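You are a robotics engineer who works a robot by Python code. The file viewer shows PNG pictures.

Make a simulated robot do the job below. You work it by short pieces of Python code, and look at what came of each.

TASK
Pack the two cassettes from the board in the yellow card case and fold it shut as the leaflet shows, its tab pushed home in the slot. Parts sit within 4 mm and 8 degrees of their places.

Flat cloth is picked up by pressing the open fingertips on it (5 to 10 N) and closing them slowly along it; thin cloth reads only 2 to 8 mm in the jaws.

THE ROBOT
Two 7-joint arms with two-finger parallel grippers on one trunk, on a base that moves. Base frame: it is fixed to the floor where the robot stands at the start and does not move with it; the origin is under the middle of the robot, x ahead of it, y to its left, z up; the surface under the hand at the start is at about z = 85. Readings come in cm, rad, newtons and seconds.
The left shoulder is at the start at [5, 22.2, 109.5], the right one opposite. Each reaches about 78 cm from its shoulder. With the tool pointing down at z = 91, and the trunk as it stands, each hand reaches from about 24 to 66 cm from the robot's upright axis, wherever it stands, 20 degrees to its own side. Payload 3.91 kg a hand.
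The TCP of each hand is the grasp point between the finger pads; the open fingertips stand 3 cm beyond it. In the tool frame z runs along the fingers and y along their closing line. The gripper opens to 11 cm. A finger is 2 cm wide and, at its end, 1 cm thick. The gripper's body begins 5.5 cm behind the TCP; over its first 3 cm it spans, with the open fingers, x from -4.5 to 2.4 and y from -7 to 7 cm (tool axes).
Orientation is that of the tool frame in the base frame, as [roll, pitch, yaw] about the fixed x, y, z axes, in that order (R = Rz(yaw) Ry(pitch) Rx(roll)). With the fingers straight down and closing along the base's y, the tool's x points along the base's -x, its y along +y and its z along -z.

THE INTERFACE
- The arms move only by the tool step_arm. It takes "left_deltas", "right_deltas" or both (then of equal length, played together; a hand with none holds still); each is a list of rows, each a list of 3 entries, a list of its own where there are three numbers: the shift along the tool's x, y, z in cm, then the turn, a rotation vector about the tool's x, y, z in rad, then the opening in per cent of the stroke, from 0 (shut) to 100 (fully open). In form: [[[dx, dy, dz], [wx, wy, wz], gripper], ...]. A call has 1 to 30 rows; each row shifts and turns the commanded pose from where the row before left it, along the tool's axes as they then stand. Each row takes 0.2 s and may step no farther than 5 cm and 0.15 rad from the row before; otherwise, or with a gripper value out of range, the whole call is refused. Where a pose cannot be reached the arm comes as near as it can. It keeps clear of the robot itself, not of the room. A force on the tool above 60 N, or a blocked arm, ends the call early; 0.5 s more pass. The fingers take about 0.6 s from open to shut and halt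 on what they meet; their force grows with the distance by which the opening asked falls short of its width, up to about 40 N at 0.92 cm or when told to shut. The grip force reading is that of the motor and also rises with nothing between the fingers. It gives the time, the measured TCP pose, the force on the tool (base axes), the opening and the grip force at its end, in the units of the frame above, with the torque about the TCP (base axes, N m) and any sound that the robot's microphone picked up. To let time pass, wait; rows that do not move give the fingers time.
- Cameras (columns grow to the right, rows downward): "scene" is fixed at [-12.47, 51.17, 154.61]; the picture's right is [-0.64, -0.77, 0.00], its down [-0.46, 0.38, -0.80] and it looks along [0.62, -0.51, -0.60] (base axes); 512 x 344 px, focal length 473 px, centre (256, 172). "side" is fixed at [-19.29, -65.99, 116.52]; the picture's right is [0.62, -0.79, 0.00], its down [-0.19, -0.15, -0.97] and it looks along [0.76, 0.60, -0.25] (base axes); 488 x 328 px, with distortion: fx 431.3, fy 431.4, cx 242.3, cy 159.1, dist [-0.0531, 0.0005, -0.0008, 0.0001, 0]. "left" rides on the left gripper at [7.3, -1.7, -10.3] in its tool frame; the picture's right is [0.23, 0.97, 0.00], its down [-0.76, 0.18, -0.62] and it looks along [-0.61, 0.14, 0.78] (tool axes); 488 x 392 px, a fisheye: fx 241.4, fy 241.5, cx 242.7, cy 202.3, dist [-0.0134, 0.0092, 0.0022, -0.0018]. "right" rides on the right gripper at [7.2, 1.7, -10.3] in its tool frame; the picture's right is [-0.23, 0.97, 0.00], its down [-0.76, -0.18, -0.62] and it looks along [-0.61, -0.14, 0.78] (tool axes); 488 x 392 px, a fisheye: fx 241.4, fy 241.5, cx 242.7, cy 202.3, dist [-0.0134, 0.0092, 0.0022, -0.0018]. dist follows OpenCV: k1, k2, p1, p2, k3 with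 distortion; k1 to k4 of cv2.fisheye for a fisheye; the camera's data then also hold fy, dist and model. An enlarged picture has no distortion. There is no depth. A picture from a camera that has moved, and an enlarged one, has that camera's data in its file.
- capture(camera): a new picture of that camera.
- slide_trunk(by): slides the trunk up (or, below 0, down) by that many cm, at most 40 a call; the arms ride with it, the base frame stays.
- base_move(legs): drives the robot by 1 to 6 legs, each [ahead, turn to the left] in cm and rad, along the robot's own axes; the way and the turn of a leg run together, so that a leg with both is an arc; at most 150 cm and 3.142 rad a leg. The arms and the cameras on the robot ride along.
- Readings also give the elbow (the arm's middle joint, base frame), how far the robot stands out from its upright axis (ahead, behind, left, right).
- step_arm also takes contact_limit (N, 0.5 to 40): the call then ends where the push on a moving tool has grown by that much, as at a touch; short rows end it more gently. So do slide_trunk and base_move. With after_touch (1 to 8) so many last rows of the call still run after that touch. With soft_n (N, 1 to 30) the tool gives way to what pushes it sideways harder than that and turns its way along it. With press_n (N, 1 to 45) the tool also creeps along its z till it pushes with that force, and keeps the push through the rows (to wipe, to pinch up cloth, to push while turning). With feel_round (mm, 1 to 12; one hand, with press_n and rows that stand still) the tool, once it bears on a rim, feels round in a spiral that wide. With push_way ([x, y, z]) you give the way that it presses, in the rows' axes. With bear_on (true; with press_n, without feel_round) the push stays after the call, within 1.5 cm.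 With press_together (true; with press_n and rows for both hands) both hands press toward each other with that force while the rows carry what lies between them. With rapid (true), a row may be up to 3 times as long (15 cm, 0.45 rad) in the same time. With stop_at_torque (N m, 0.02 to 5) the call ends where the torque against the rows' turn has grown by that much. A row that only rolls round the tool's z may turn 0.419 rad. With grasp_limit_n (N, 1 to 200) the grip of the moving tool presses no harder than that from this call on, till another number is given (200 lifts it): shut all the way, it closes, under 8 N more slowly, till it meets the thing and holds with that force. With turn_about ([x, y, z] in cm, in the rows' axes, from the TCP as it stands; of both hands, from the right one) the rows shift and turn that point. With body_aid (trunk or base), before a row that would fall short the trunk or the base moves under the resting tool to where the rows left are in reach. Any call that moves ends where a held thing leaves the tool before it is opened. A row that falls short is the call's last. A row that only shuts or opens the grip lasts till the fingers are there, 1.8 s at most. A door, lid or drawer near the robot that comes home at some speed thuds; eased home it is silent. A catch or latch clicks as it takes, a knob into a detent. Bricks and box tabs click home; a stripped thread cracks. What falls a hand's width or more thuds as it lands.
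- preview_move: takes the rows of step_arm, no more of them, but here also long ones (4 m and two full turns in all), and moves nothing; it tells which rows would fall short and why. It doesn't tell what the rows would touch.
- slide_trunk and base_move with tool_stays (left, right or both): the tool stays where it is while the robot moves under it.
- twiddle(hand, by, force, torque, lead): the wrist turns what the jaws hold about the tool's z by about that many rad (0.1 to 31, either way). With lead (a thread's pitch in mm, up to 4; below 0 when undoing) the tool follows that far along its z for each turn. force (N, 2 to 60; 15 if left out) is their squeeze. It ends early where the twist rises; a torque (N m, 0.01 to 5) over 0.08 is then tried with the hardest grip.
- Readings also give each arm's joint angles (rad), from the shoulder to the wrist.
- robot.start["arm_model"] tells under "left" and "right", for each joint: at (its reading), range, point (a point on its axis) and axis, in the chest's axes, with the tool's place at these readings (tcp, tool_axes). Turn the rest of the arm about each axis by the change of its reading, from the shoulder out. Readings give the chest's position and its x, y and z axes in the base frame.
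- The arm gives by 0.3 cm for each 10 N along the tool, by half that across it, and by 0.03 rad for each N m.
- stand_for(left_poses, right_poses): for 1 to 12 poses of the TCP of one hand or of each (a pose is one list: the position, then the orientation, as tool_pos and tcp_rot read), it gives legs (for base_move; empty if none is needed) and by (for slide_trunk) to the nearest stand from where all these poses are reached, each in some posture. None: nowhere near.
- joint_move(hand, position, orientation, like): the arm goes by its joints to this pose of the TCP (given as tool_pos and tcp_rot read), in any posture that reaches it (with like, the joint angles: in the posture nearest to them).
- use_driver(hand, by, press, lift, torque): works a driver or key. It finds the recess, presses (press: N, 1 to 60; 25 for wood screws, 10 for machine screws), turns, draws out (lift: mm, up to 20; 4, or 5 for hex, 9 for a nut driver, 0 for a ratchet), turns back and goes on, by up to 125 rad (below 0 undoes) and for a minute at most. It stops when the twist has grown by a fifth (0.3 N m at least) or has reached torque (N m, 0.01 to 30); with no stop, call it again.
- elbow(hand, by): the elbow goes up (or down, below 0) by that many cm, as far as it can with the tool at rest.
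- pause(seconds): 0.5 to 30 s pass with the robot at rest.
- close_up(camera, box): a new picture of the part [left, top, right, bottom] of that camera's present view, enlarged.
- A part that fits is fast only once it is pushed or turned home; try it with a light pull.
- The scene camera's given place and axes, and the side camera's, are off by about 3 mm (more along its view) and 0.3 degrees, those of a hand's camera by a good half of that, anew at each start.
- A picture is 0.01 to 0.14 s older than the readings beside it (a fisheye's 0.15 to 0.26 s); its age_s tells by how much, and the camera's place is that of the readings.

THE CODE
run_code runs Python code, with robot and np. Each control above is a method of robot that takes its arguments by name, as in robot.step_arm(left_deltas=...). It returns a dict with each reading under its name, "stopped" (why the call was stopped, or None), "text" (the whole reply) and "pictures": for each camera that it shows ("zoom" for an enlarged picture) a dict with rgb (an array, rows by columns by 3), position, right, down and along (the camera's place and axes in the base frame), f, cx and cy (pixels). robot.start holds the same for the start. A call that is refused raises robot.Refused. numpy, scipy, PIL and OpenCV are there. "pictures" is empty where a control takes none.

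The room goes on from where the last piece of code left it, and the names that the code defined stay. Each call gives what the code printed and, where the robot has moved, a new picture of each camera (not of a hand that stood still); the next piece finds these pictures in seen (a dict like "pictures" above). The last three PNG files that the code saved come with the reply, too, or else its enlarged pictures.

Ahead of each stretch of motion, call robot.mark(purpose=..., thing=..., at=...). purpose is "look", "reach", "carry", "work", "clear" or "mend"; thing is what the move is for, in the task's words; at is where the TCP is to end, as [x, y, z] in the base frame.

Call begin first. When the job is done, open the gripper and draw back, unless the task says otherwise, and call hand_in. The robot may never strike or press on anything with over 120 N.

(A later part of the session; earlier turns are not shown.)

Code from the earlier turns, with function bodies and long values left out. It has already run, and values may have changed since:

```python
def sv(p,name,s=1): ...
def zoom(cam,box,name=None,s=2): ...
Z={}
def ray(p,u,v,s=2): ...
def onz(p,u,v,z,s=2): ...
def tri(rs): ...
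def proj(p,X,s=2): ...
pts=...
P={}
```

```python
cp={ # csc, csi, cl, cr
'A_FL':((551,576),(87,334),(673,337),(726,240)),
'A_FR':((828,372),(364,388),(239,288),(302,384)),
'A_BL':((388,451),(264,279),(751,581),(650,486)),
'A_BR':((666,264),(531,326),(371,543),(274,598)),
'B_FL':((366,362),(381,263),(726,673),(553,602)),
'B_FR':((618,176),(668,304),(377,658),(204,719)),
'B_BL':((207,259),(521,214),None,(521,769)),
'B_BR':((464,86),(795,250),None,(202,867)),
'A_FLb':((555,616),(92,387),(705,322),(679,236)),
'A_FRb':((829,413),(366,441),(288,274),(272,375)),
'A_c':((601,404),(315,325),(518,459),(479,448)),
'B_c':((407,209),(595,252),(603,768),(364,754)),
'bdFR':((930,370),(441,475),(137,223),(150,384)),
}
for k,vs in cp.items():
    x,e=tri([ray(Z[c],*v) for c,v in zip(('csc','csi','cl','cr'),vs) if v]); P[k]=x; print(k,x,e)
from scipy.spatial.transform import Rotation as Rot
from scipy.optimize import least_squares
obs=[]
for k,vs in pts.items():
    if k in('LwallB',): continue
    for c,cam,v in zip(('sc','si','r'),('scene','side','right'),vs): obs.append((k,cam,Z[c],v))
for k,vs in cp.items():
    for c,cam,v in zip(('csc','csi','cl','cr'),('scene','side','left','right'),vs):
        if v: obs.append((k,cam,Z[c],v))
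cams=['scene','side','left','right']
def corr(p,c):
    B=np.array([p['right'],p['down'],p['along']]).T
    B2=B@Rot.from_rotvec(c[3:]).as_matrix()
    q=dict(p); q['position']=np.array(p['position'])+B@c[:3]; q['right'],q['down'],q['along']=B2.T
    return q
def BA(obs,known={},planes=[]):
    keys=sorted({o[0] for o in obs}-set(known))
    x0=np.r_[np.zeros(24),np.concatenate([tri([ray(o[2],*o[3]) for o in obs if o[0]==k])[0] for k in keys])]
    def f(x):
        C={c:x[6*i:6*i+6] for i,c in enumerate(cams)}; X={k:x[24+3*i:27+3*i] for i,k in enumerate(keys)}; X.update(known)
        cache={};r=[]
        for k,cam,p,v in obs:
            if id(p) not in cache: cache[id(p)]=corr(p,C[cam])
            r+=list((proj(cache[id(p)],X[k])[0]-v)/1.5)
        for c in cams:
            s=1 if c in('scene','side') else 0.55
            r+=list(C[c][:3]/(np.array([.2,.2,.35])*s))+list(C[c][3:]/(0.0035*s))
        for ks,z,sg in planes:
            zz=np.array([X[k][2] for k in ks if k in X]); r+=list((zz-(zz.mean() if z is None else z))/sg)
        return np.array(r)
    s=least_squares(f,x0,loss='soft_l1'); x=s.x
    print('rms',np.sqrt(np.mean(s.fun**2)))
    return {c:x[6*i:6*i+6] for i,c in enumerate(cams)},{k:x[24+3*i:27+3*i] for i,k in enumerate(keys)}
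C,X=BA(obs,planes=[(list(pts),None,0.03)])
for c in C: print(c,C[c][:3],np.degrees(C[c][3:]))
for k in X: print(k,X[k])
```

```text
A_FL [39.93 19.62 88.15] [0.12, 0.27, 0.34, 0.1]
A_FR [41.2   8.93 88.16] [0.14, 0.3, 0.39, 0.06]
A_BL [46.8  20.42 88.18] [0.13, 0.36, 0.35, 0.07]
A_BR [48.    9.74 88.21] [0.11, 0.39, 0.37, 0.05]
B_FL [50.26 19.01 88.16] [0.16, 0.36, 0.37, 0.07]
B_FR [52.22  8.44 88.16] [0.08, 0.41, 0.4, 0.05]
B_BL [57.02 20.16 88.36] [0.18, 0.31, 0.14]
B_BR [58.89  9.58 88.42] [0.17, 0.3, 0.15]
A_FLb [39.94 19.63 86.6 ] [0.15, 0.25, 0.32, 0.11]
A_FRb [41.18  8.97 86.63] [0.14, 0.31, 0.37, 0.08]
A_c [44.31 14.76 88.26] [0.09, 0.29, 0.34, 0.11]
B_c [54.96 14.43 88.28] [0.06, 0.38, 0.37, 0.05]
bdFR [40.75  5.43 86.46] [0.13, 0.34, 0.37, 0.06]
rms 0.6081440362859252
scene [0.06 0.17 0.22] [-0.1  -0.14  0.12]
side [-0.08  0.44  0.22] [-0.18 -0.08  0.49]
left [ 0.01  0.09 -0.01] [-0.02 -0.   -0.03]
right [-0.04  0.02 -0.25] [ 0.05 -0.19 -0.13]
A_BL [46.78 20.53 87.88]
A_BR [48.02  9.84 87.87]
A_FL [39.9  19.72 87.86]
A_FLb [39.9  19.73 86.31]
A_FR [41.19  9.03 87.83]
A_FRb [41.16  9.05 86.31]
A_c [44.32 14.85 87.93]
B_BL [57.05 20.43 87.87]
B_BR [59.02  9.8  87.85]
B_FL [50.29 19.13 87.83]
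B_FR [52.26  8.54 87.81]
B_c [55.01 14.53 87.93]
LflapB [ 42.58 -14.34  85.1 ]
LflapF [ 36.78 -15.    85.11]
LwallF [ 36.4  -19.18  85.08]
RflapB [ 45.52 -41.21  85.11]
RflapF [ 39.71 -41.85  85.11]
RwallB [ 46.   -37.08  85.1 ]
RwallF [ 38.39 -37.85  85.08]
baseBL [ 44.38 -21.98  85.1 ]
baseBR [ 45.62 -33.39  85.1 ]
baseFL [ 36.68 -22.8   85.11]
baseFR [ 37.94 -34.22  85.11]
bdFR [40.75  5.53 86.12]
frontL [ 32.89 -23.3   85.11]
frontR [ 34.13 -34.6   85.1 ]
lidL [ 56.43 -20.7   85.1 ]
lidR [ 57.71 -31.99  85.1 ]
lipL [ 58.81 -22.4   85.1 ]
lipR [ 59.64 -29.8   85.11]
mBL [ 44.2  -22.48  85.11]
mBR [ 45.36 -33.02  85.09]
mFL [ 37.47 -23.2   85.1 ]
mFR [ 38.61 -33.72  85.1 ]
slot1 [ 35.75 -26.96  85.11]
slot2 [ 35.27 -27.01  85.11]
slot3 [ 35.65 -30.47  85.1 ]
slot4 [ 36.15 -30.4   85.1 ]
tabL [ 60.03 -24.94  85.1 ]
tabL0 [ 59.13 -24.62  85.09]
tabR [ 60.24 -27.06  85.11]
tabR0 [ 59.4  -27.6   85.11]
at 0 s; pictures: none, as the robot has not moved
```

```python
O=np.mean([X[k] for k in('baseBL','baseBR','baseFL','baseFR')],0); O[2]=85.0
th=np.radians(6.25)
Rb=Rot.from_euler('z',th).as_matrix()
def loc(x): return (np.asarray(x)-O)@Rb
def wor(x): return np.asarray(x)@Rb.T+O
print(O)
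for k in pts:
    if k in X: print(k,loc(X[k]))
zr=corr(Z['r'],C['right']); zs=corr(Z['sc'],C['scene']); zi=corr(Z['si'],C['side'])
for uv in [(470,716),(738,627),(556,864),(800,798),(322,421),(608,315),(430,618),(700,535)]: print('crease',loc(onz(zr,*uv,85.1)))
for uv in [(300,336),(510,187),(90,226),(300,90),(115,147),(170,112)]: print('crease sc',loc(onz(zs,*uv,85.1)))
print('table edge',onz(zr,0,213,85),onz(zr,738,0,85),onz(zs,752,687,85),onz(zs,1023,506,85))
s0=corr(robot.start['pictures']['scene'],C['scene'])
for uv in [(314,66),(447,176),(247,151),(130,208)]: print(onz(s0,*uv,85,s=1))
for n in 'AB':
    c=np.mean([X[n+'_'+k] for k in('FL','FR','BL','BR')],0); l=(X[n+'_FL']-X[n+'_FR']+X[n+'_BL']-X[n+'_BR'])/2; w=(X[n+'_BL']-X[n+'_FL']+X[n+'_BR']-X[n+'_FR'])/2
    print(n,c,np.linalg.norm(l),np.linalg.norm(w),np.degrees(np.arctan2(-l[0],l[1])),np.degrees(np.arctan2(w[1],w[0])))
zoom('side',[232,228,312,258],'a.png',2)
zoom('side',[320,222,372,257],'b.png',2)
zoom('scene',[296,134,340,166],'c.png',2);
```

```text
[ 41.15 -28.1   85.  ]
frontL [-7.69  5.67  0.11]
frontR [-7.69 -5.7   0.1 ]
baseFL [-3.87  5.76  0.11]
baseFR [-3.86 -5.74  0.11]
baseBL [3.87 5.73 0.1 ]
baseBR [ 3.86 -5.75  0.1 ]
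LflapF [-2.92 13.5   0.11]
LflapB [ 2.92 13.52  0.1 ]
RflapF [ -2.93 -13.51   0.11]
RflapB [  2.92 -13.51   0.11]
LwallF [-3.76  9.38  0.08]
RwallF [-3.81 -9.39  0.08]
RwallB [ 3.84 -9.46  0.1 ]
lidL [15.99  5.7   0.1 ]
lidR [16.04 -5.67  0.1 ]
lipL [18.18  3.75  0.1 ]
lipR [18.19 -3.71  0.11]
tabL [19.11  1.09  0.1 ]
tabR [19.09 -1.05  0.11]
tabL0 [18.25  1.5   0.09]
tabR0 [18.19 -1.49  0.11]
slot1 [-5.25  1.72  0.11]
slot2 [-5.73  1.73  0.11]
slot3 [-5.73 -1.76  0.1 ]
slot4 [-5.22 -1.74  0.1 ]
mFL [-3.13  5.27  0.1 ]
mFR [-3.14 -5.31  0.1 ]
mBL [3.64 5.26 0.11]
mBR [ 3.65 -5.35  0.09]
crease [ 8.05 -5.61  0.1 ]
crease [7.92 5.65 0.1 ]
crease [15.91 -5.49  0.1 ]
crease [16.09  5.52  0.1 ]
crease [-3.85 -5.05  0.1 ]
crease [-3.72  5.32  0.1 ]
crease [ 3.78 -5.08  0.1 ]
crease [4.09 5.55 0.1 ]
crease sc [7.85 5.41 0.1 ]
crease sc [ 7.89 -5.45  0.1 ]
crease sc [16.01  5.34  0.1 ]
crease sc [16.04 -5.36  0.1 ]
crease sc [18.25  1.4   0.1 ]
crease sc [18.26 -1.41  0.1 ]
table edge [ 29.93 -40.45  85.  ] [ 29.92 -17.35  85.  ] [ 29.91 -19.75  85.  ] [ 29.88 -31.73  85.  ]
[ 93.94 -62.73  85.  ]
[ 28.41 -42.23  85.  ]
[ 67.74 -11.78  85.  ]
[66.82 22.31 85.  ]
A [43.97 14.78 87.86] 10.763727074369514 6.903612425743613 6.727363336516165 6.718483459710141
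B [54.66 14.48 87.84] 10.791977451954775 6.87754004651809 10.527723164775537 10.710794898148336
at 0 s; pictures: a.png, b.png, c.png
```

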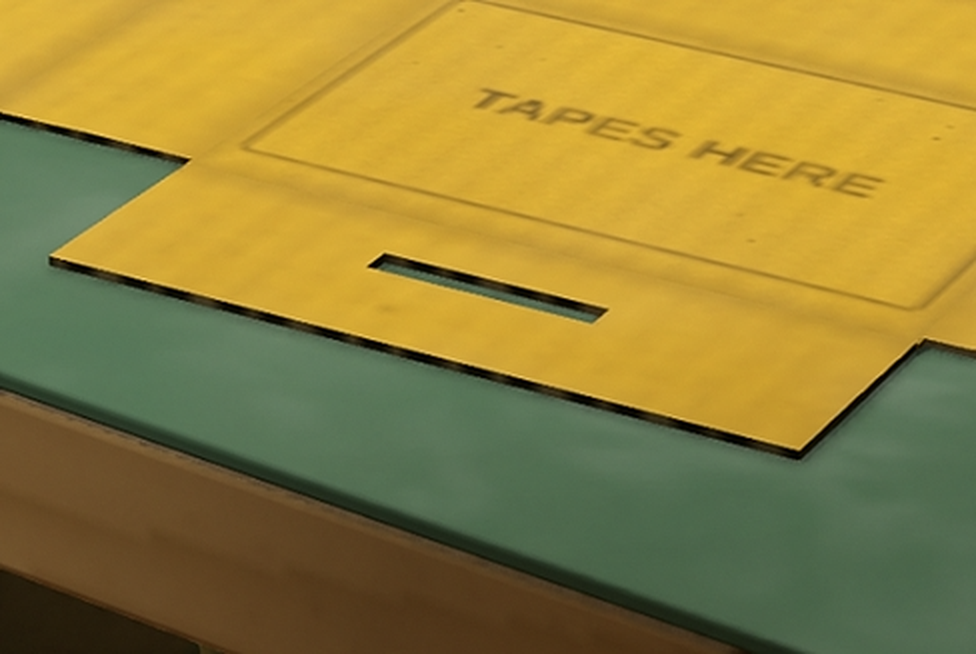

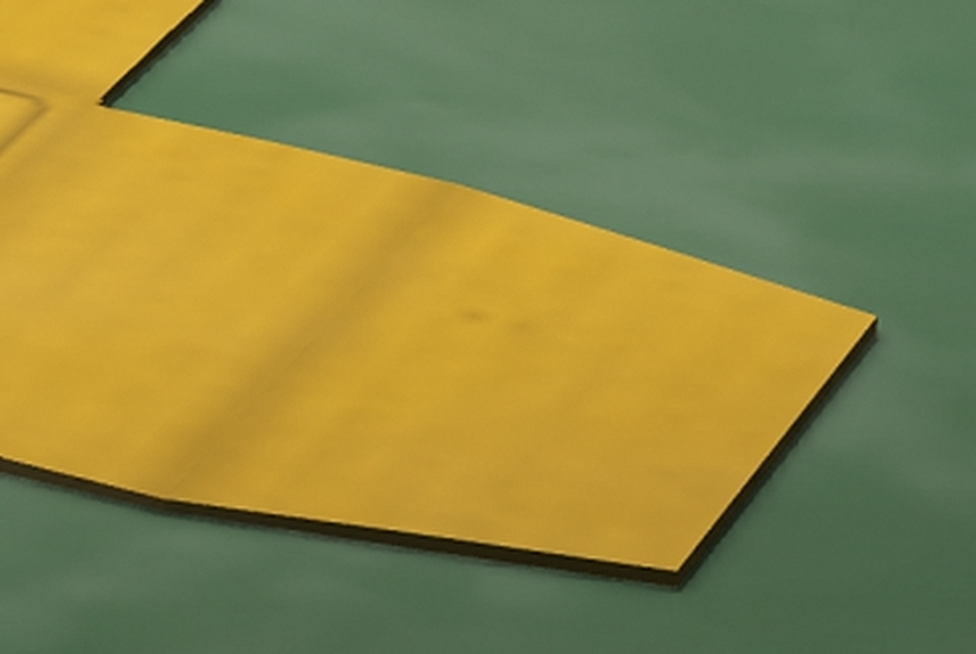

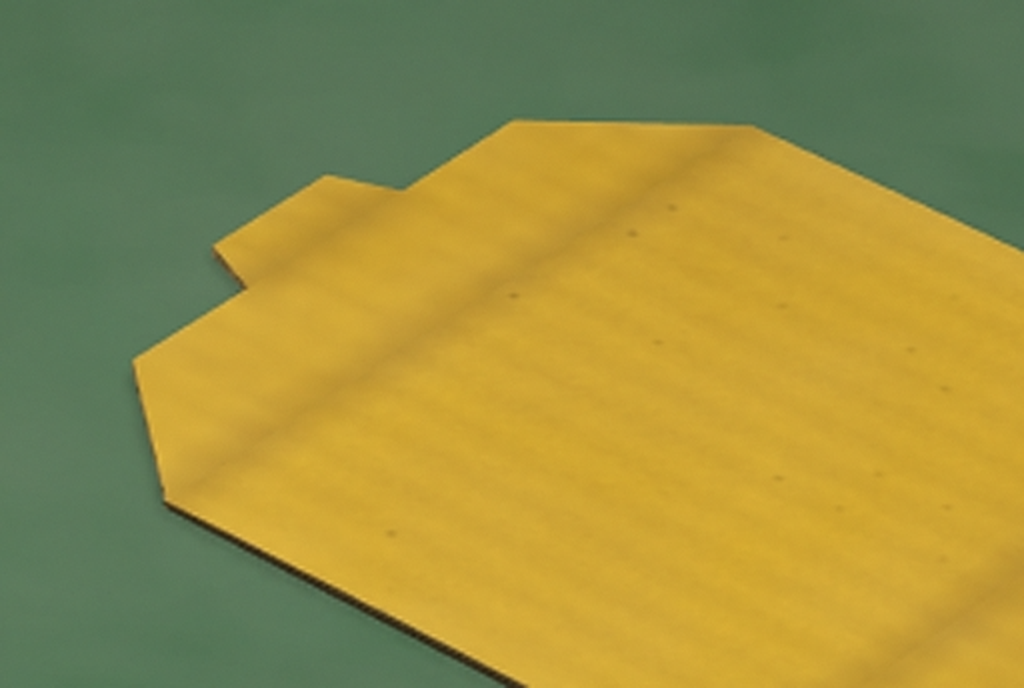

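```python
p1=zoom('right',[130,0,370,70],'a.png',2)
p2=zoom('left',[50,0,240,70],'b.png',2)
p3=zoom('side',[0,150,260,328],'c.png',2)
def Rdown(yaw):  # fingers down; yaw=0 -> tool x = -X, y = +Y
    return Rot.from_euler('z',yaw).as_matrix()@np.diag([-1.,1,-1])
def eul(R): return list(Rot.from_matrix(R).as_euler('xyz'))
def pose(p,R): return [float(v) for v in list(p)+eul(R)]
L=[pose([44,14.8,89.5],Rdown(th-np.pi/2)),pose([54.7,14.5,89.5],Rdown(th-np.pi/2)),pose(wor([0.25,0,3.4]),Rdown(th-np.pi/2)),pose(wor([0.25,0,10]),Rdown(th-np.pi/2))]
Rr=[pose(wor([19,0,3]),Rdown(th+np.pi/2)),pose(wor([0,-14,3]),Rdown(th)),pose(wor([-8,0,3]),Rdown(th+np.pi/2)),pose(wor([0,0,10]),Rdown(th))]
print(robot.stand_for(left_poses=L,right_poses=Rr))
```

```text
{'stopped': None, 'text': 'legs: None\nby: None', 'legs': None, 'by': None, 'pictures': {}}
at 0 s; pictures: scene, side, a.png, b.png, c.png
```

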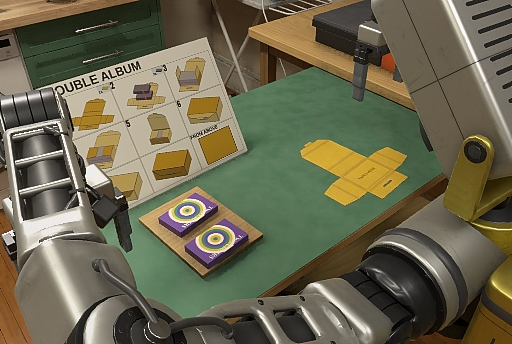

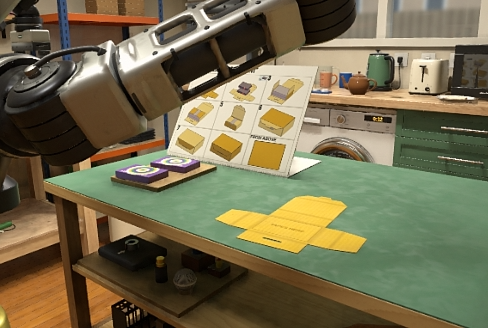

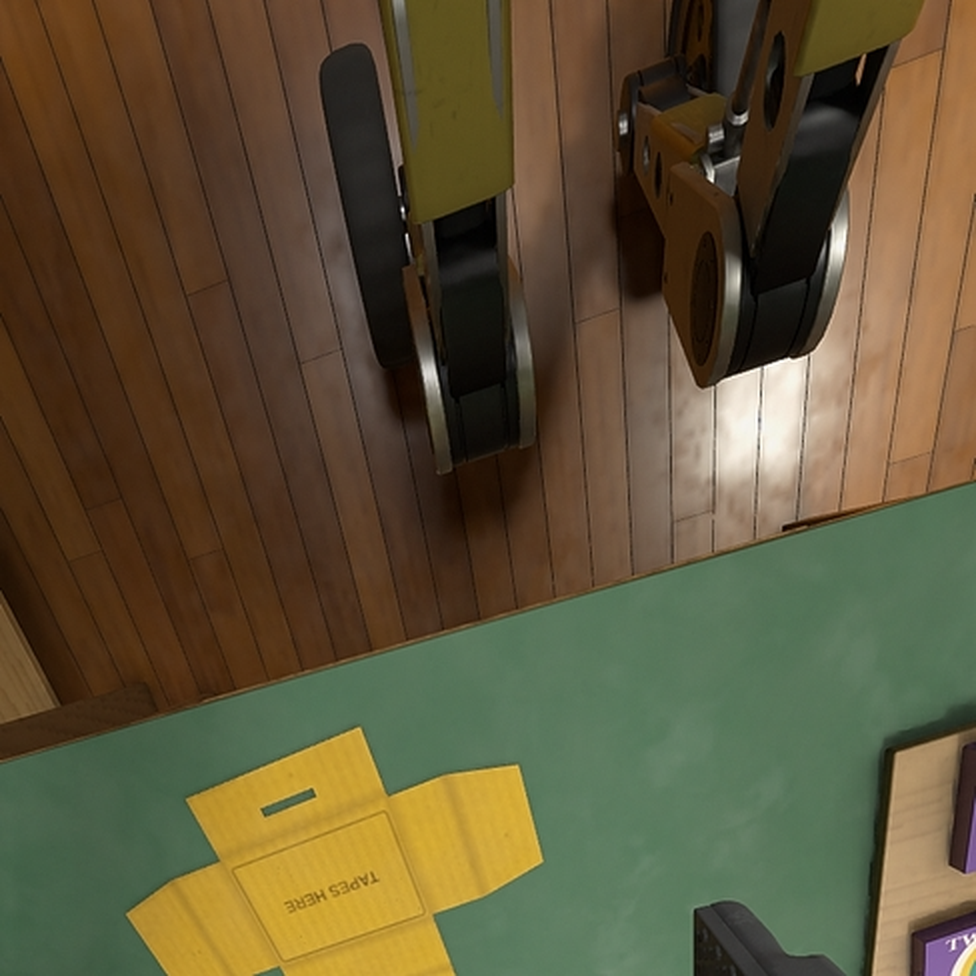

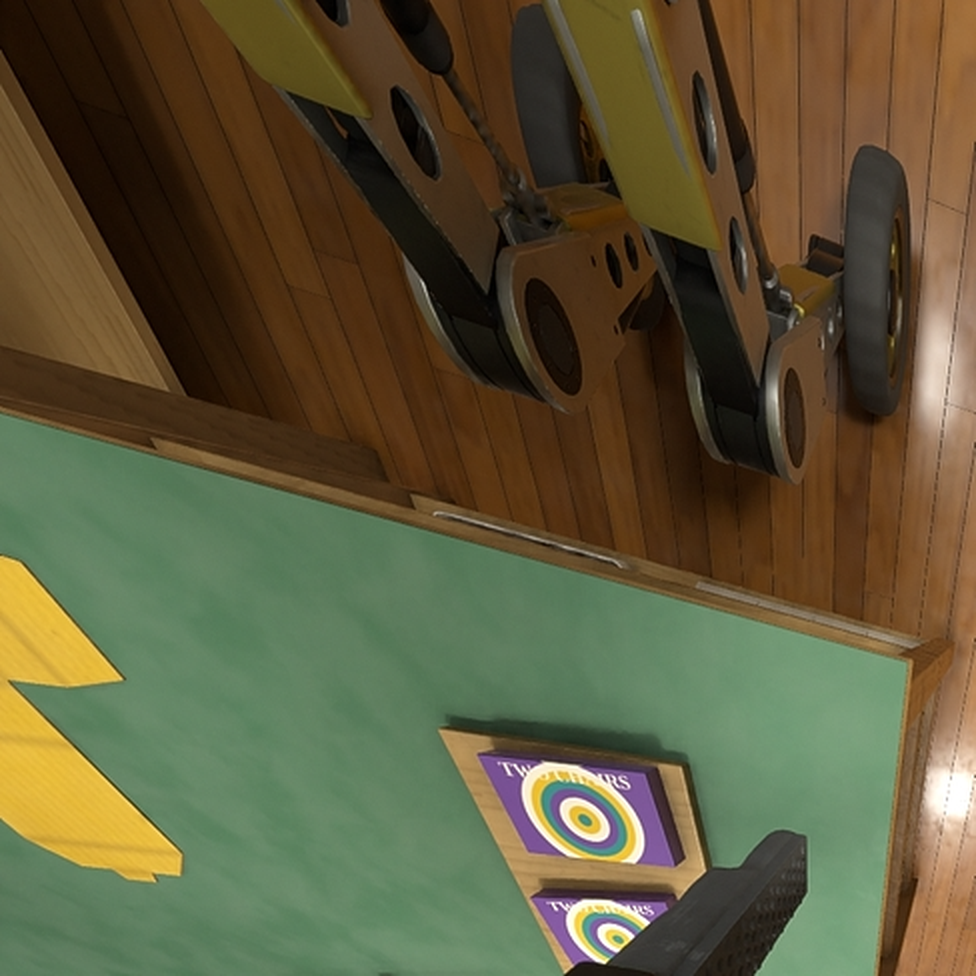

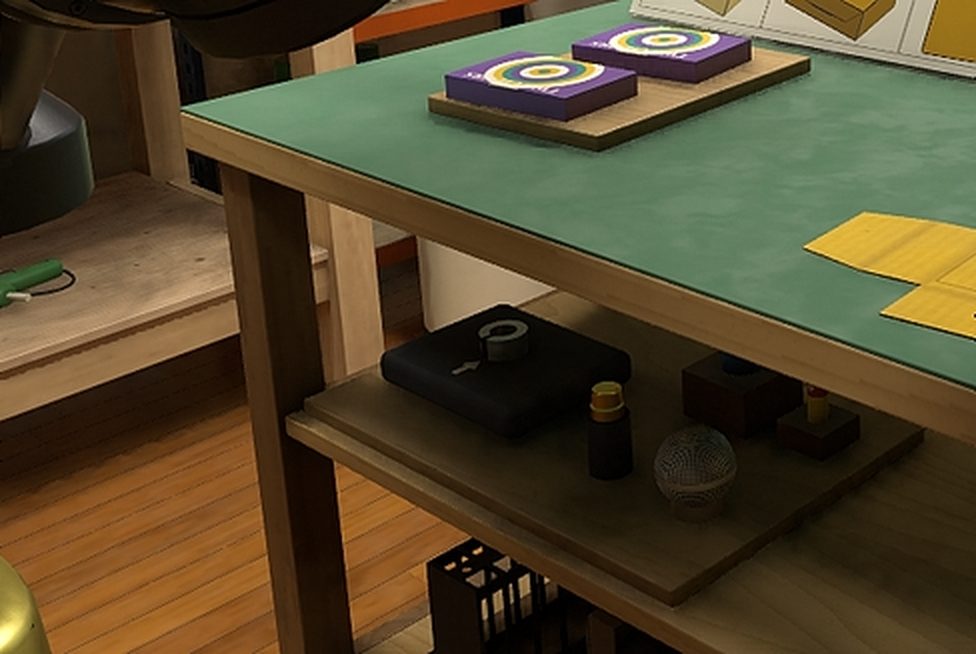

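```python
print(tri([ray(p1,530,447),ray(p2,570,410)]),tri([ray(p1,805,355),ray(p2,795,482)]),tri([ray(p1,512,188),ray(p2,368,115)]))
print('wheel',onz(p1,385,368,15),onz(p1,345,45,15),onz(p2,882,416,15),onz(p2,870,146,15))
print('drawer',tri([ray(p1,785,526),ray(p2,412,494)]))
AM=robot.start['arm_model']
def fk(h,q,full=False):
    m=AM[h]; R=np.eye(3); t=np.zeros(3); ps=[];ax=[]
    for i in range(7):
        a=np.array(m['axis'][i]); a=a/np.linalg.norm(a); p=np.array(m['point'][i])
        ps.append(R@p+t); ax.append(R@a)
        Ri=Rot.from_rotvec(a*(q[i]-m['at'][i])).as_matrix()
        t=R@(p-Ri@p)+t; R=R@Ri
    T=np.array(m['tool_axes']).T
    return (R@np.array(m['tcp'])+t,R@T,np.array(ps),np.array(ax)) if full else (R@np.array(m['tcp'])+t,R@T)
for h in AM:
    ps=np.array(AM[h]['point']); print(h,np.linalg.norm(ps[3]-ps[1]),np.linalg.norm(ps[5]-ps[3]))
    print([round(np.linalg.norm(np.subtract(*fk(h,[0,0,0,e,0,0,0],True)[2][[5,1]])),1) for e in (0.035,0.2,0.5,1,1.5,2,2.5)])
    print(fk(h,np.zeros(7),True))
for a in (L,L[:2],L[2:],):
    print(robot.stand_for(left_poses=a)['text'])
print(robot.stand_for(right_poses=Rr)['text'])
```

```text
(array([19.81, -7.43, 43.34]), [0.33, 0.33]) (array([19.71, 16.35, 43.34]), [0.25, 0.25]) (array([ 9.45, -8.41, 57.48]), [0.23, 0.23])
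wheel [  7.11 -19.53  15.  ] [-13.6  -17.31  15.  ] [ 7.02 20.42 15.  ] [-13.76  17.03  15.  ]
drawer (array([29.37,  2.18, 77.5 ]), [0.57, 0.57])
left 29.834652671013284 28.87058884054844
[np.float64(58.6), np.float64(58.7), np.float64(57.7), np.float64(53.3), np.float64(45.6), np.float64(35.0), np.float64(22.3)]
(array([  4.98,  22.22, -77.57]), array([[-1., -0., -0.],
       [-0.,  1.,  0.],
       [ 0.,  0., -1.]]), array([[  5.  ,  15.78,   0.  ],
       [  5.  ,  22.22,   0.  ],
       [  5.  ,  22.22,  -8.93],
       [  7.  ,  22.22, -29.77],
       [  5.  ,  22.22, -38.98],
       [  4.99,  22.22, -58.57],
       [  4.99,  22.22, -64.07]]), array([[ 0., -1.,  0.],
       [ 1.,  0., -0.],
       [ 0., -0.,  1.],
       [ 0., -1., -0.],
       [ 0., -0.,  1.],
       [ 0., -1., -0.],
       [ 0., -0.,  1.]]))
right 29.829827354512126 28.872876545297665
[np.float64(58.6), np.float64(58.7), np.float64(57.7), np.float64(53.3), np.float64(45.6), np.float64(35.0), np.float64(22.3)]
(array([  5.01, -22.24, -77.57]), array([[-1., -0.,  0.],
       [-0.,  1., -0.],
       [-0., -0., -1.]]), array([[  5.  , -15.78,   0.  ],
       [  5.  , -22.22,   0.  ],
       [  5.  , -22.22,  -8.93],
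       [  7.  , -22.22, -29.76],
       [  5.  , -22.23, -38.99],
       [  5.01, -22.23, -58.57],
       [  5.01, -22.23, -64.07]]), array([[ 0., -1.,  0.],
       [-1.,  0., -0.],
       [ 0., -0., -1.],
       [ 0., -1.,  0.],
       [ 0., -0., -1.],
       [ 0., -1.,  0.],
       [ 0., -0., -1.]]))
legs: [[0.0, -1.571], [15.0, 0.0], [0.0, 1.309]]
by: 0.0
legs: [[0.0, -0.262]]
by: 0.0
legs: [[0.0, -1.571], [22.5, 0.0], [0.0, 1.571]]
by: 0.0
legs: [[0.0, 0.262]]
by: 0.0
at 0 s; pictures: scene, side
```

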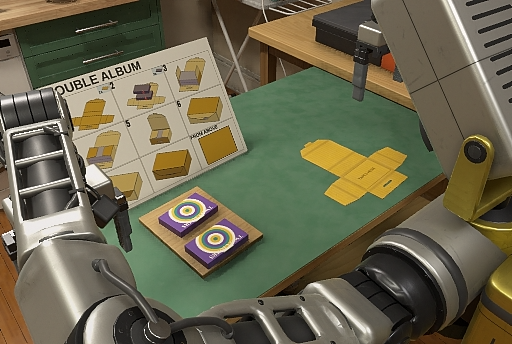

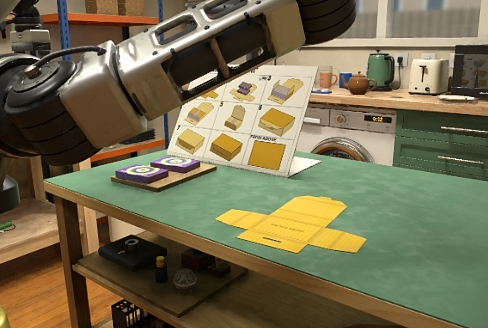

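```python
f1=zoom('right',[318,122,378,182]);f2=zoom('right',[120,162,180,222]);f3=zoom('left',[108,120,168,180]);f4=zoom('left',[305,158,365,218])
sv(np.vstack([np.hstack([f2['rgb'],f1['rgb']]),np.hstack([f3['rgb'],f4['rgb']])]),'a.png',1.3)
f5=zoom('scene',[105,222,150,256],'b.png',2)
f6=zoom('scene',[338,76,384,106],'c.png',2)
```

```text
at 0 s; pictures: a.png, b.png, c.png
```

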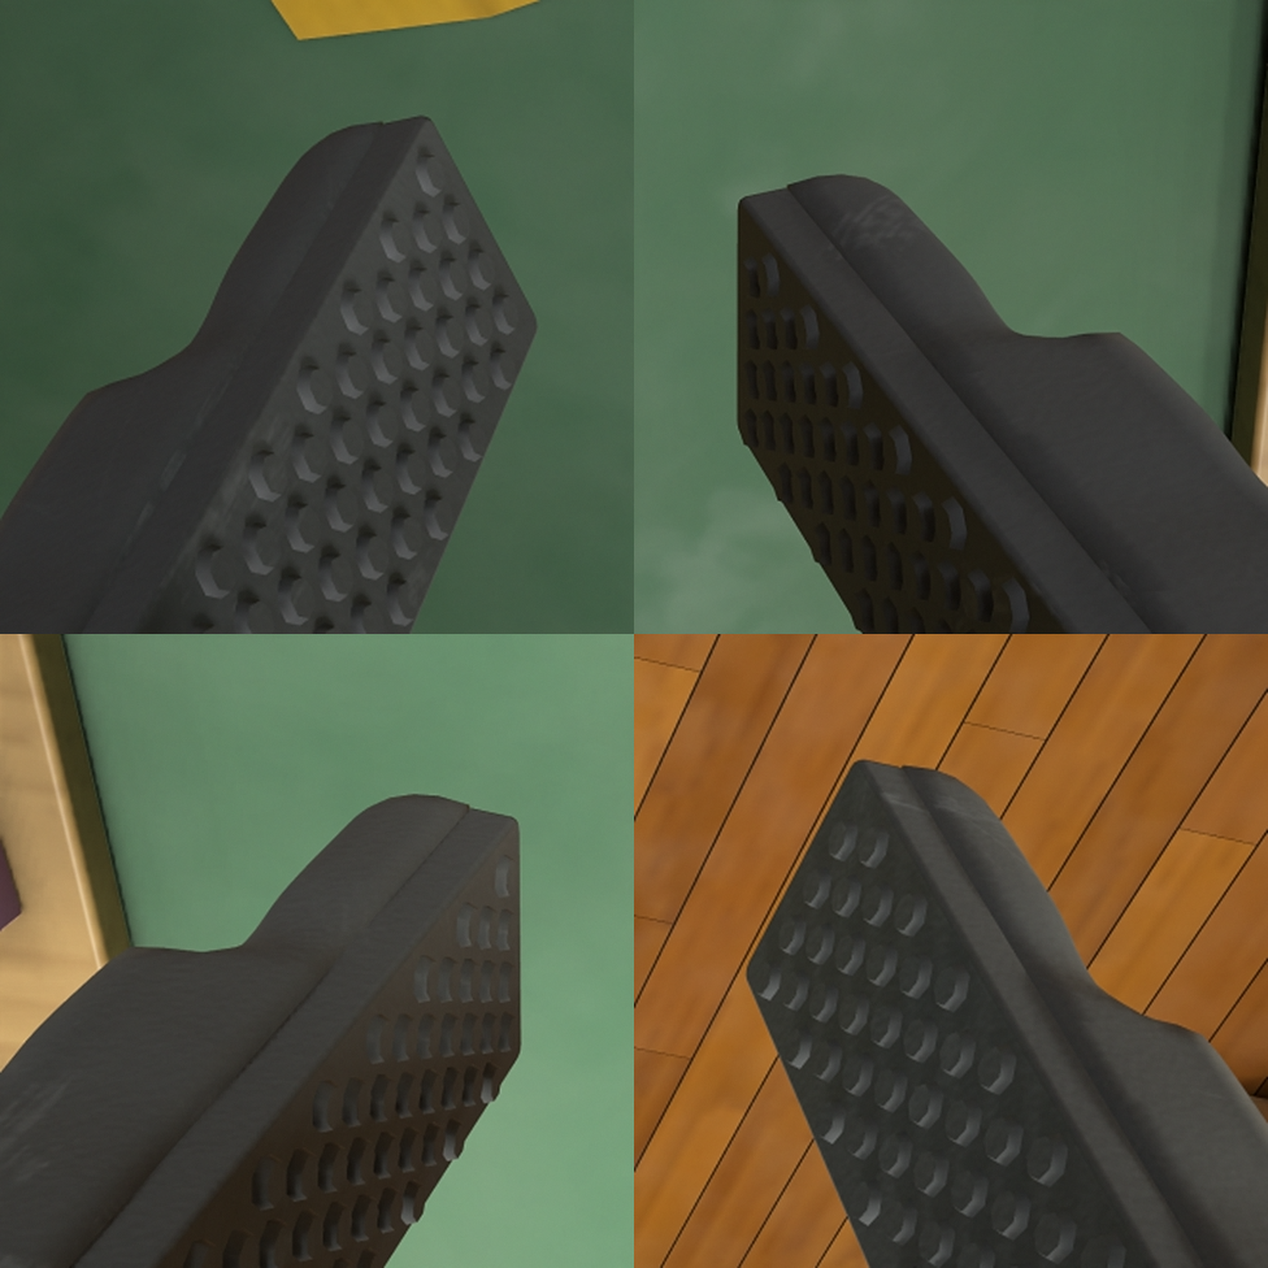

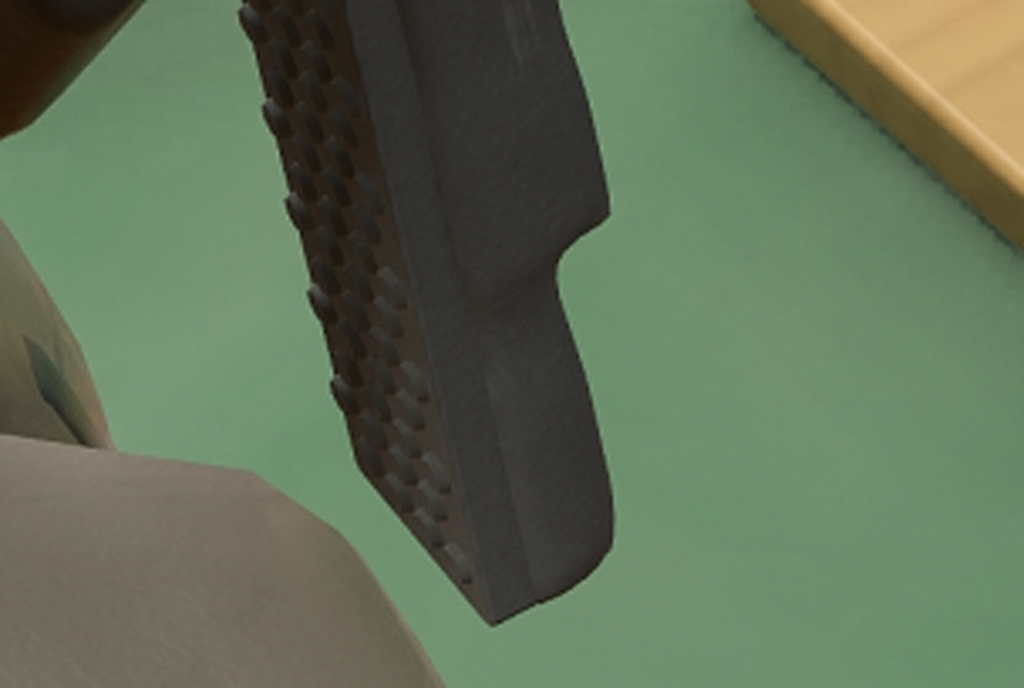

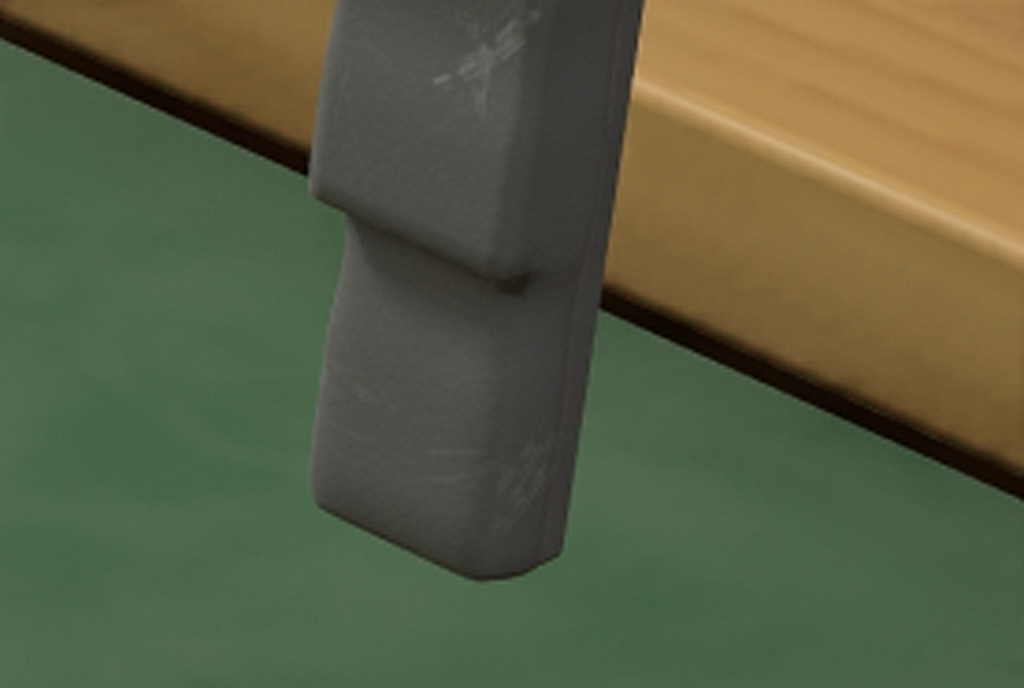

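```python
zoom('right',[0,0,150,150],'a.png',2); zoom('right',[0,130,130,330],'b.png',2)
print(onz(s0,247,151,85,s=1), tri([ray(s0,206,38,s=1),ray(robot.start['pictures']['side'],319,66,s=1)]))
```

```text
[ 67.74 -11.78  85.  ] (array([ 82.24, -11.1 , 111.89]), [0.61, 0.61])
at 0 s; pictures: a.png, b.png
```

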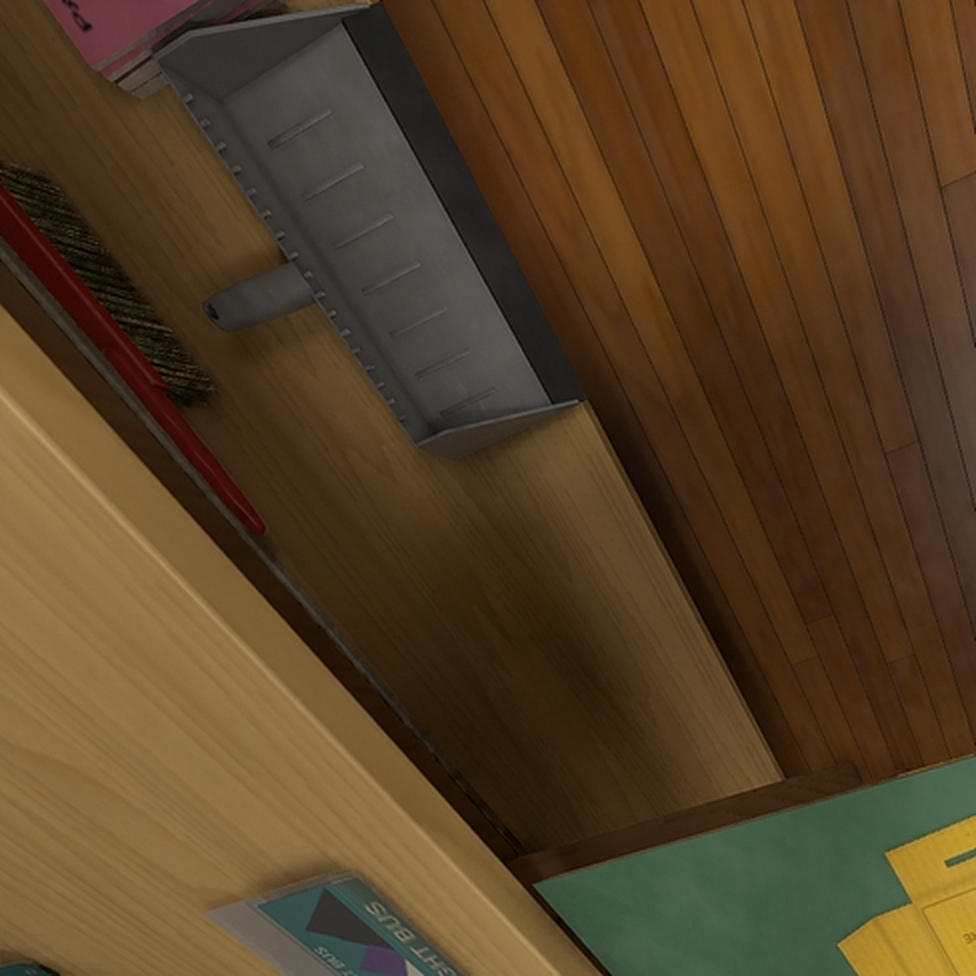

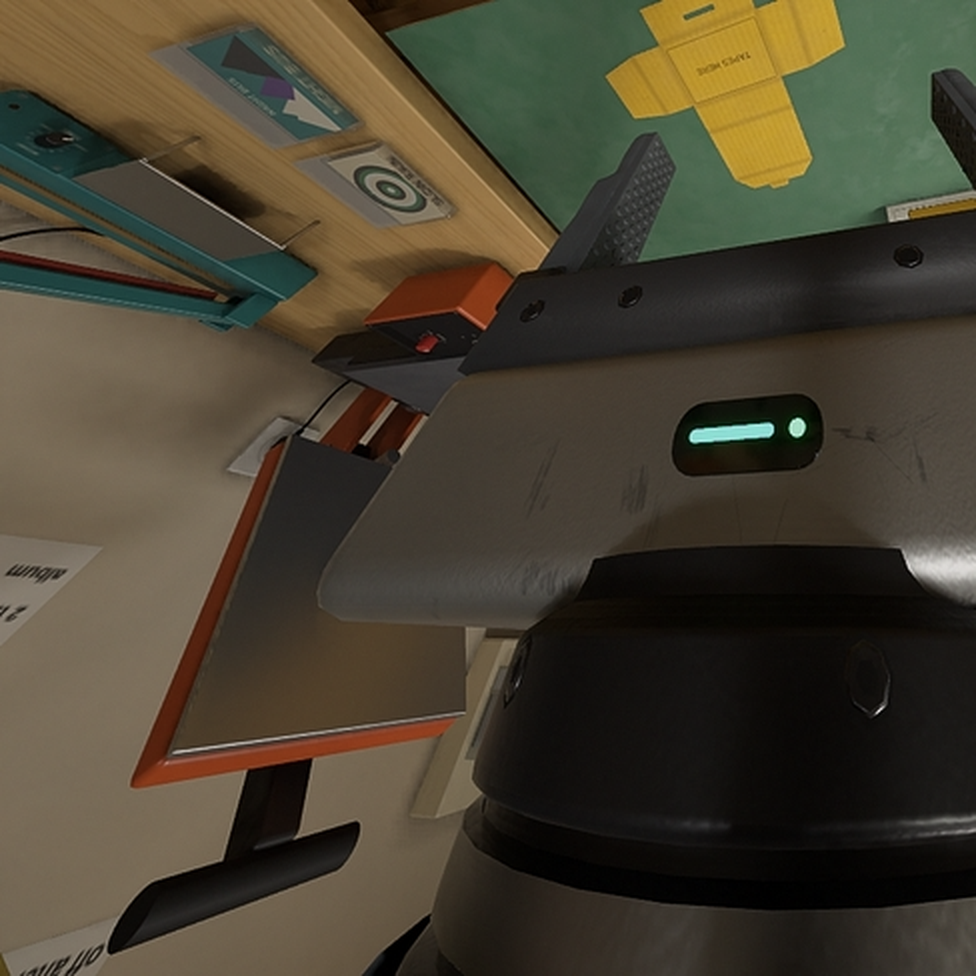

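```python
def rx(a): return Rot.from_euler('x',a,degrees=True).as_matrix()
def ry(a): return Rot.from_euler('y',a,degrees=True).as_matrix()
def rz(a): return Rot.from_euler('z',a,degrees=True).as_matrix()
D=np.diag([-1.,1,-1])
def ik_all(h,p,R,stand,zc=109.6,branch=None):
    Rs=rz(stand[2]); pc=(np.array(p)-[stand[0],stand[1],zc])@Rs; Rc=Rs.T@R
    sg=1 if h=='left' else -1
    S=np.array([5,22.22*sg,0]); W=pc-19*Rc[:,2]; d=np.linalg.norm(W-S)
    a,b=29.83,28.87
    if d>58.5 or d<22.4: return d,[]
    q4=np.pi-np.arccos((a*a+b*b-d*d)/(2*a*b))+np.arctan(2/29.77)+np.arctan(2/28.8)
    R4=Rot.from_rotvec([0,-q4,0]).as_matrix(); E0=np.array([2,0,-29.77]); W0=E0+R4@np.array([-2,0,-28.8])
    n=(W-S)/d; n0=W0/np.linalg.norm(W0); e0=E0-n0*(E0@n0); e0/=np.linalg.norm(e0); F0=np.c_[n0,e0,np.cross(n0,e0)]
    up=np.array([0,0,1.])-n*n[2]; up/=np.linalg.norm(up); out=np.cross(up,n)*sg
    res=[]; rg=np.array(AM[h]['range'])
    for sw in range(-90,91,10):
        e=out*np.cos(np.radians(sw))+up*np.sin(np.radians(sw)); R3=np.c_[n,e,np.cross(n,e)]@F0.T
        e1=Rot.from_matrix(R3).as_euler('YXZ')
        Rw=(R3@R4).T@Rc@D; w=Rot.from_matrix(Rw).as_euler('ZYZ')
        br=branch or (-1 if h=='left' else 1)
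        if br>0: w=np.array([w[0]+np.pi,-w[1],w[2]+np.pi])
        for ee in (e1,np.array([e1[0]+np.pi,np.pi-e1[1],e1[2]+np.pi])):
            q=np.array([-ee[0],sg*ee[1],sg*ee[2],q4,sg*w[0],-w[1],sg*w[2]]); q=(q+np.pi)%(2*np.pi)-np.pi
            if np.all(q>rg[:,0]+.03) and np.all(q<rg[:,1]-.03): res.append((sw,q,Rs@(S+R3@E0)+[stand[0],stand[1],zc])); break
    return d,res
def tipp(t,Rl): # box-frame fingertip centre + box-frame rotation -> world TCP pose
    return wor(np.array(t)-3*Rl[:,2]),Rb@Rl
KP={'left':{'A':([44,14.8,89.5],rz(6.7-90)@D),'Aup':([44,14.8,97],rz(6.7-90)@D),'B':([54.7,14.5,89.5],rz(10.6-90)@D),'case':tipp([0,0,.4],rz(-90)@D),'caseup':tipp([0,0,7],rz(-90)@D),
 'flap':tipp([0,15,0],rz(-90)@D),'flapend':tipp([0,4,4],rx(-35)@rz(-90)@D),'tab':tipp([20.5,0,0],D),'top':tipp([4,0,15],rz(-90)@D),'backtilt':tipp([2,0,4],ry(25)@D)},
 'right':{'flap':tipp([0,-15,0],rz(-90)@D),'flapend':tipp([0,-4,4],rx(35)@rz(-90)@D),'front':tipp([-9,0,0],D),'fronttilt':tipp([-5,0,2],ry(-30)@D),'fronttilt2':tipp([-5,0,2],ry(-45)@rz(180)@D),'top':tipp([4,0,15],rz(-90)@D),'top90':tipp([4,0,15],ry(-100)@rz(-90)@D)}}
for stand in [(3,-13,-20),(2,-17,-15)]:
    print(stand)
    for h in KP:
        for k,(p,R) in KP[h].items():
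            d,res=ik_all(h,p,R,stand)
            print(' ',h,k,round(d,1),(res[0][0],res[-1][0],len(res)) if res else None,*( (res[len(res)//2][1],res[len(res)//2][2]) if res else ()))
```

```text
(3, -13, -20)
  left A 30.0 (-20, 60, 9) [ 0.35  1.88 -0.57  2.21  1.69 -1.24 -0.63] [ 24.04  33.54 117.63]
  left Aup 30.6 (-20, 50, 8) [ 0.38  2.01 -0.4   2.18  1.92 -1.36 -0.7 ] [ 22.04  32.75 121.36]
  left B 40.3 (-30, 70, 11) [-0.64  1.88  0.41  1.77  1.77 -1.28 -0.72] [ 31.74  30.14 116.33]
  left case 43.0 (-30, 70, 11) [ 1.79  0.18 -1.89  1.63  1.77 -1.28  0.28] [ 43.83  -0.46 115.29]
  left caseup 43.2 (-20, 70, 10) [ 2.02  0.16 -1.96  1.63  2.02 -1.27  0.2 ] [ 41.76  -0.3  121.76]
  left flap 31.1 (-20, 50, 8) [ 1.9   0.65 -2.03  2.16  1.65 -1.22  0.32] [ 43.27  13.74 116.7 ]
  left flapend 30.0 (-70, 50, 13) [ 1.3   0.78 -1.37  2.21  1.23 -1.11  0.32] [ 42.53  16.94 103.87]
  left tab 56.3 (-90, 50, 15) [ 1.41  0.07 -1.24  0.71  1.23 -1.65  1.05] [ 43.16  -3.66 105.44]
  left top 46.8 (-10, 70, 9) [ 2.12  0.18 -1.91  1.43  2.14 -1.45  0.01] [ 40.56   0.73 124.51]
  left backtilt 49.7 (-30, 50, 9) [ 1.66  0.23 -1.74  1.26  2.14 -1.51  1.43] [ 44.54   0.74 111.98]
  right flap 43.4 (-30, 50, 9) [ 1.67  0.6  -1.79  1.61 -1.5   1.4  -1.03] [ 18.96 -58.62 111.69]
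  right flapend 43.9 (-50, 50, 11) [ 1.52  0.64 -1.58  1.59 -1.05  1.26 -1.18] [ 18.15 -59.31 108.27]
  right front 32.9 (-20, 70, 10) [ 1.99  0.35 -2.08  2.09 -1.38  1.08 -2.01] [ 22.13 -52.61 120.35]
  right fronttilt 26.0 (-50, 70, 13) [ 1.69  0.55 -1.83  2.36 -2.17  1.28 -1.66] [ 20.1  -57.57 112.2 ]
  right fronttilt2 22.4 None
  right top 47.4 (-10, 70, 9) [ 2.11  0.14 -1.9   1.4  -1.    1.45 -0.9 ] [ 23.55 -46.7  124.32]
  right top90 27.6 (-80, 50, 14) [ 1.13  0.61 -1.71  2.3   2.41  1.28  0.1 ] [ 16.47 -57.91  98.46]
(2, -17, -15)
  left A 33.5 (-20, 60, 9) [ 0.06  1.85 -0.28  2.06  1.72 -1.25 -0.77] [ 21.48  30.6  117.26]
  left Aup 34.1 (-20, 60, 9) [ 0.16  1.97 -0.2   2.04  1.92 -1.37 -0.83] [ 19.83  29.78 120.98]
  left B 43.6 (-30, 70, 11) [ 2.24  1.2  -2.47  1.6   1.8  -1.3  -0.86] [ 29.64  26.86 115.75]
  left case 42.4 (-30, 70, 11) [ 1.79  0.2  -1.9   1.66  1.77 -1.28  0.2 ] [ 41.64  -0.37 115.39]
  left caseup 42.6 (-20, 70, 10) [ 2.03  0.18 -1.96  1.65  2.01 -1.26  0.12] [ 39.52  -0.39 121.91]
  left flap 31.6 (-20, 50, 8) [ 1.9   0.68 -2.04  2.14  1.66 -1.22  0.18] [ 39.47  14.02 116.65]
  left flapend 30.7 (-70, 40, 12) [ 1.29  0.81 -1.35  2.18  1.33 -1.09  0.16] [ 38.34  17.1  103.9 ]
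  left tab 57.0 (-90, 50, 15) [ 1.42  0.02 -1.25  0.62  1.22 -1.63  0.94] [ 40.78  -5.84 105.86]
  left top 46.5 (-10, 70, 9) [ 2.12  0.19 -1.91  1.45  2.14 -1.44 -0.08] [ 38.21   0.24 124.59]
  left backtilt 49.9 (-30, 50, 9) [ 1.66  0.22 -1.74  1.25  2.13 -1.55  1.35] [ 42.15  -0.05 111.95]
  right flap 41.9 (-30, 50, 9) [ 1.68  0.63 -1.8   1.69 -1.5   1.4  -0.9 ] [ 21.26 -61.62 111.82]
  right flapend 42.2 (-60, 50, 12) [ 1.52  0.67 -1.58  1.67 -1.09  1.19 -1.05] [ 20.34 -62.51 108.27]
  right front 33.0 (-20, 70, 10) [ 1.98  0.3  -2.07  2.08 -1.37  1.08 -1.88] [ 25.18 -53.7  120.33]
  right fronttilt 26.4 (-40, 80, 13) [ 1.85  0.41 -1.96  2.35 -2.14  1.22 -1.43] [ 24.62 -56.72 116.56]
  right fronttilt2 22.9 (-20, 80, 11) [ 1.92  0.3  -2.19  2.48 -2.57  1.29  2.11] [ 25.82 -53.83 118.54]
  right top 47.3 (-10, 70, 9) [ 2.11  0.14 -1.9   1.4  -1.    1.45 -0.8 ] [ 25.45 -48.65 124.33]
  right top90 28.0 (-90, 30, 13) [ 0.8   0.52 -1.42  2.29  2.35  1.23 -0.17] [ 16.34 -57.5   91.09]
at 0 s; pictures: none, as the robot has not moved
```

```python
from scipy.spatial.transform import Slerp
S=dict(robot.start)
def upd(r,show=True):
    S.update({k:v for k,v in r.items() if k!='pictures'})
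    if show: print(r['text'])
    return r
def cur(h): return np.array(S[h+'_tool_pos'],float),Rot.from_euler('xyz',S[h+'_tcp_rot']).as_matrix()
robot.mark(purpose='reach',thing='cassettes and yellow card case',at=[49,15,110.7])
r=upd(robot.base_move(legs=[[0,-1.35],[13.3,0],[0,1.0]]))
```

```text
time: 7.3
left_tool_pos: [49.3, 14.3, 110.73]
left_tcp_rot: [3.141, 0.003, 2.779]
left_force: [-0.1, -0.2, -0.3]
left_moment: [-0.02, -0.01, -0.02]
left_finger_gap: 11.0
left_finger_force: 0.0
left_joint angles: [0.075, 2.122, 0.162, 1.763, 2.161, -1.679, 0.25]
left_elbow: [24.89, 29.21, 125.37]
right_tool_pos: [29.61, -43.25, 115.89]
right_tcp_rot: [-3.141, -0.001, 2.781]
right_force: [-0.3, -0.5, -0.3]
right_moment: [0.01, 0.03, 0.0]
right_finger_gap: 10.99
right_finger_force: 0.1
right_joint angles: [2.121, 0.775, -1.388, 1.78, -1.023, 2.011, -1.974]
right_elbow: [10.63, -60.58, 121.94]
trunk travel left (down, up): [-33.7, 14.5]
robot x, y, heading: [3.18, -13.21, -0.365]
stands out: [40.2, 29.3, 54.2, 48.3]
chest position: [2.64, -12.97, 109.59]
chest axes: [[0.9354, -0.3536, -0.0001], [0.3536, 0.9354, 0.0002], [0.0, -0.0002, 1.0]]
at 7 s; pictures: scene, right, left, side
```

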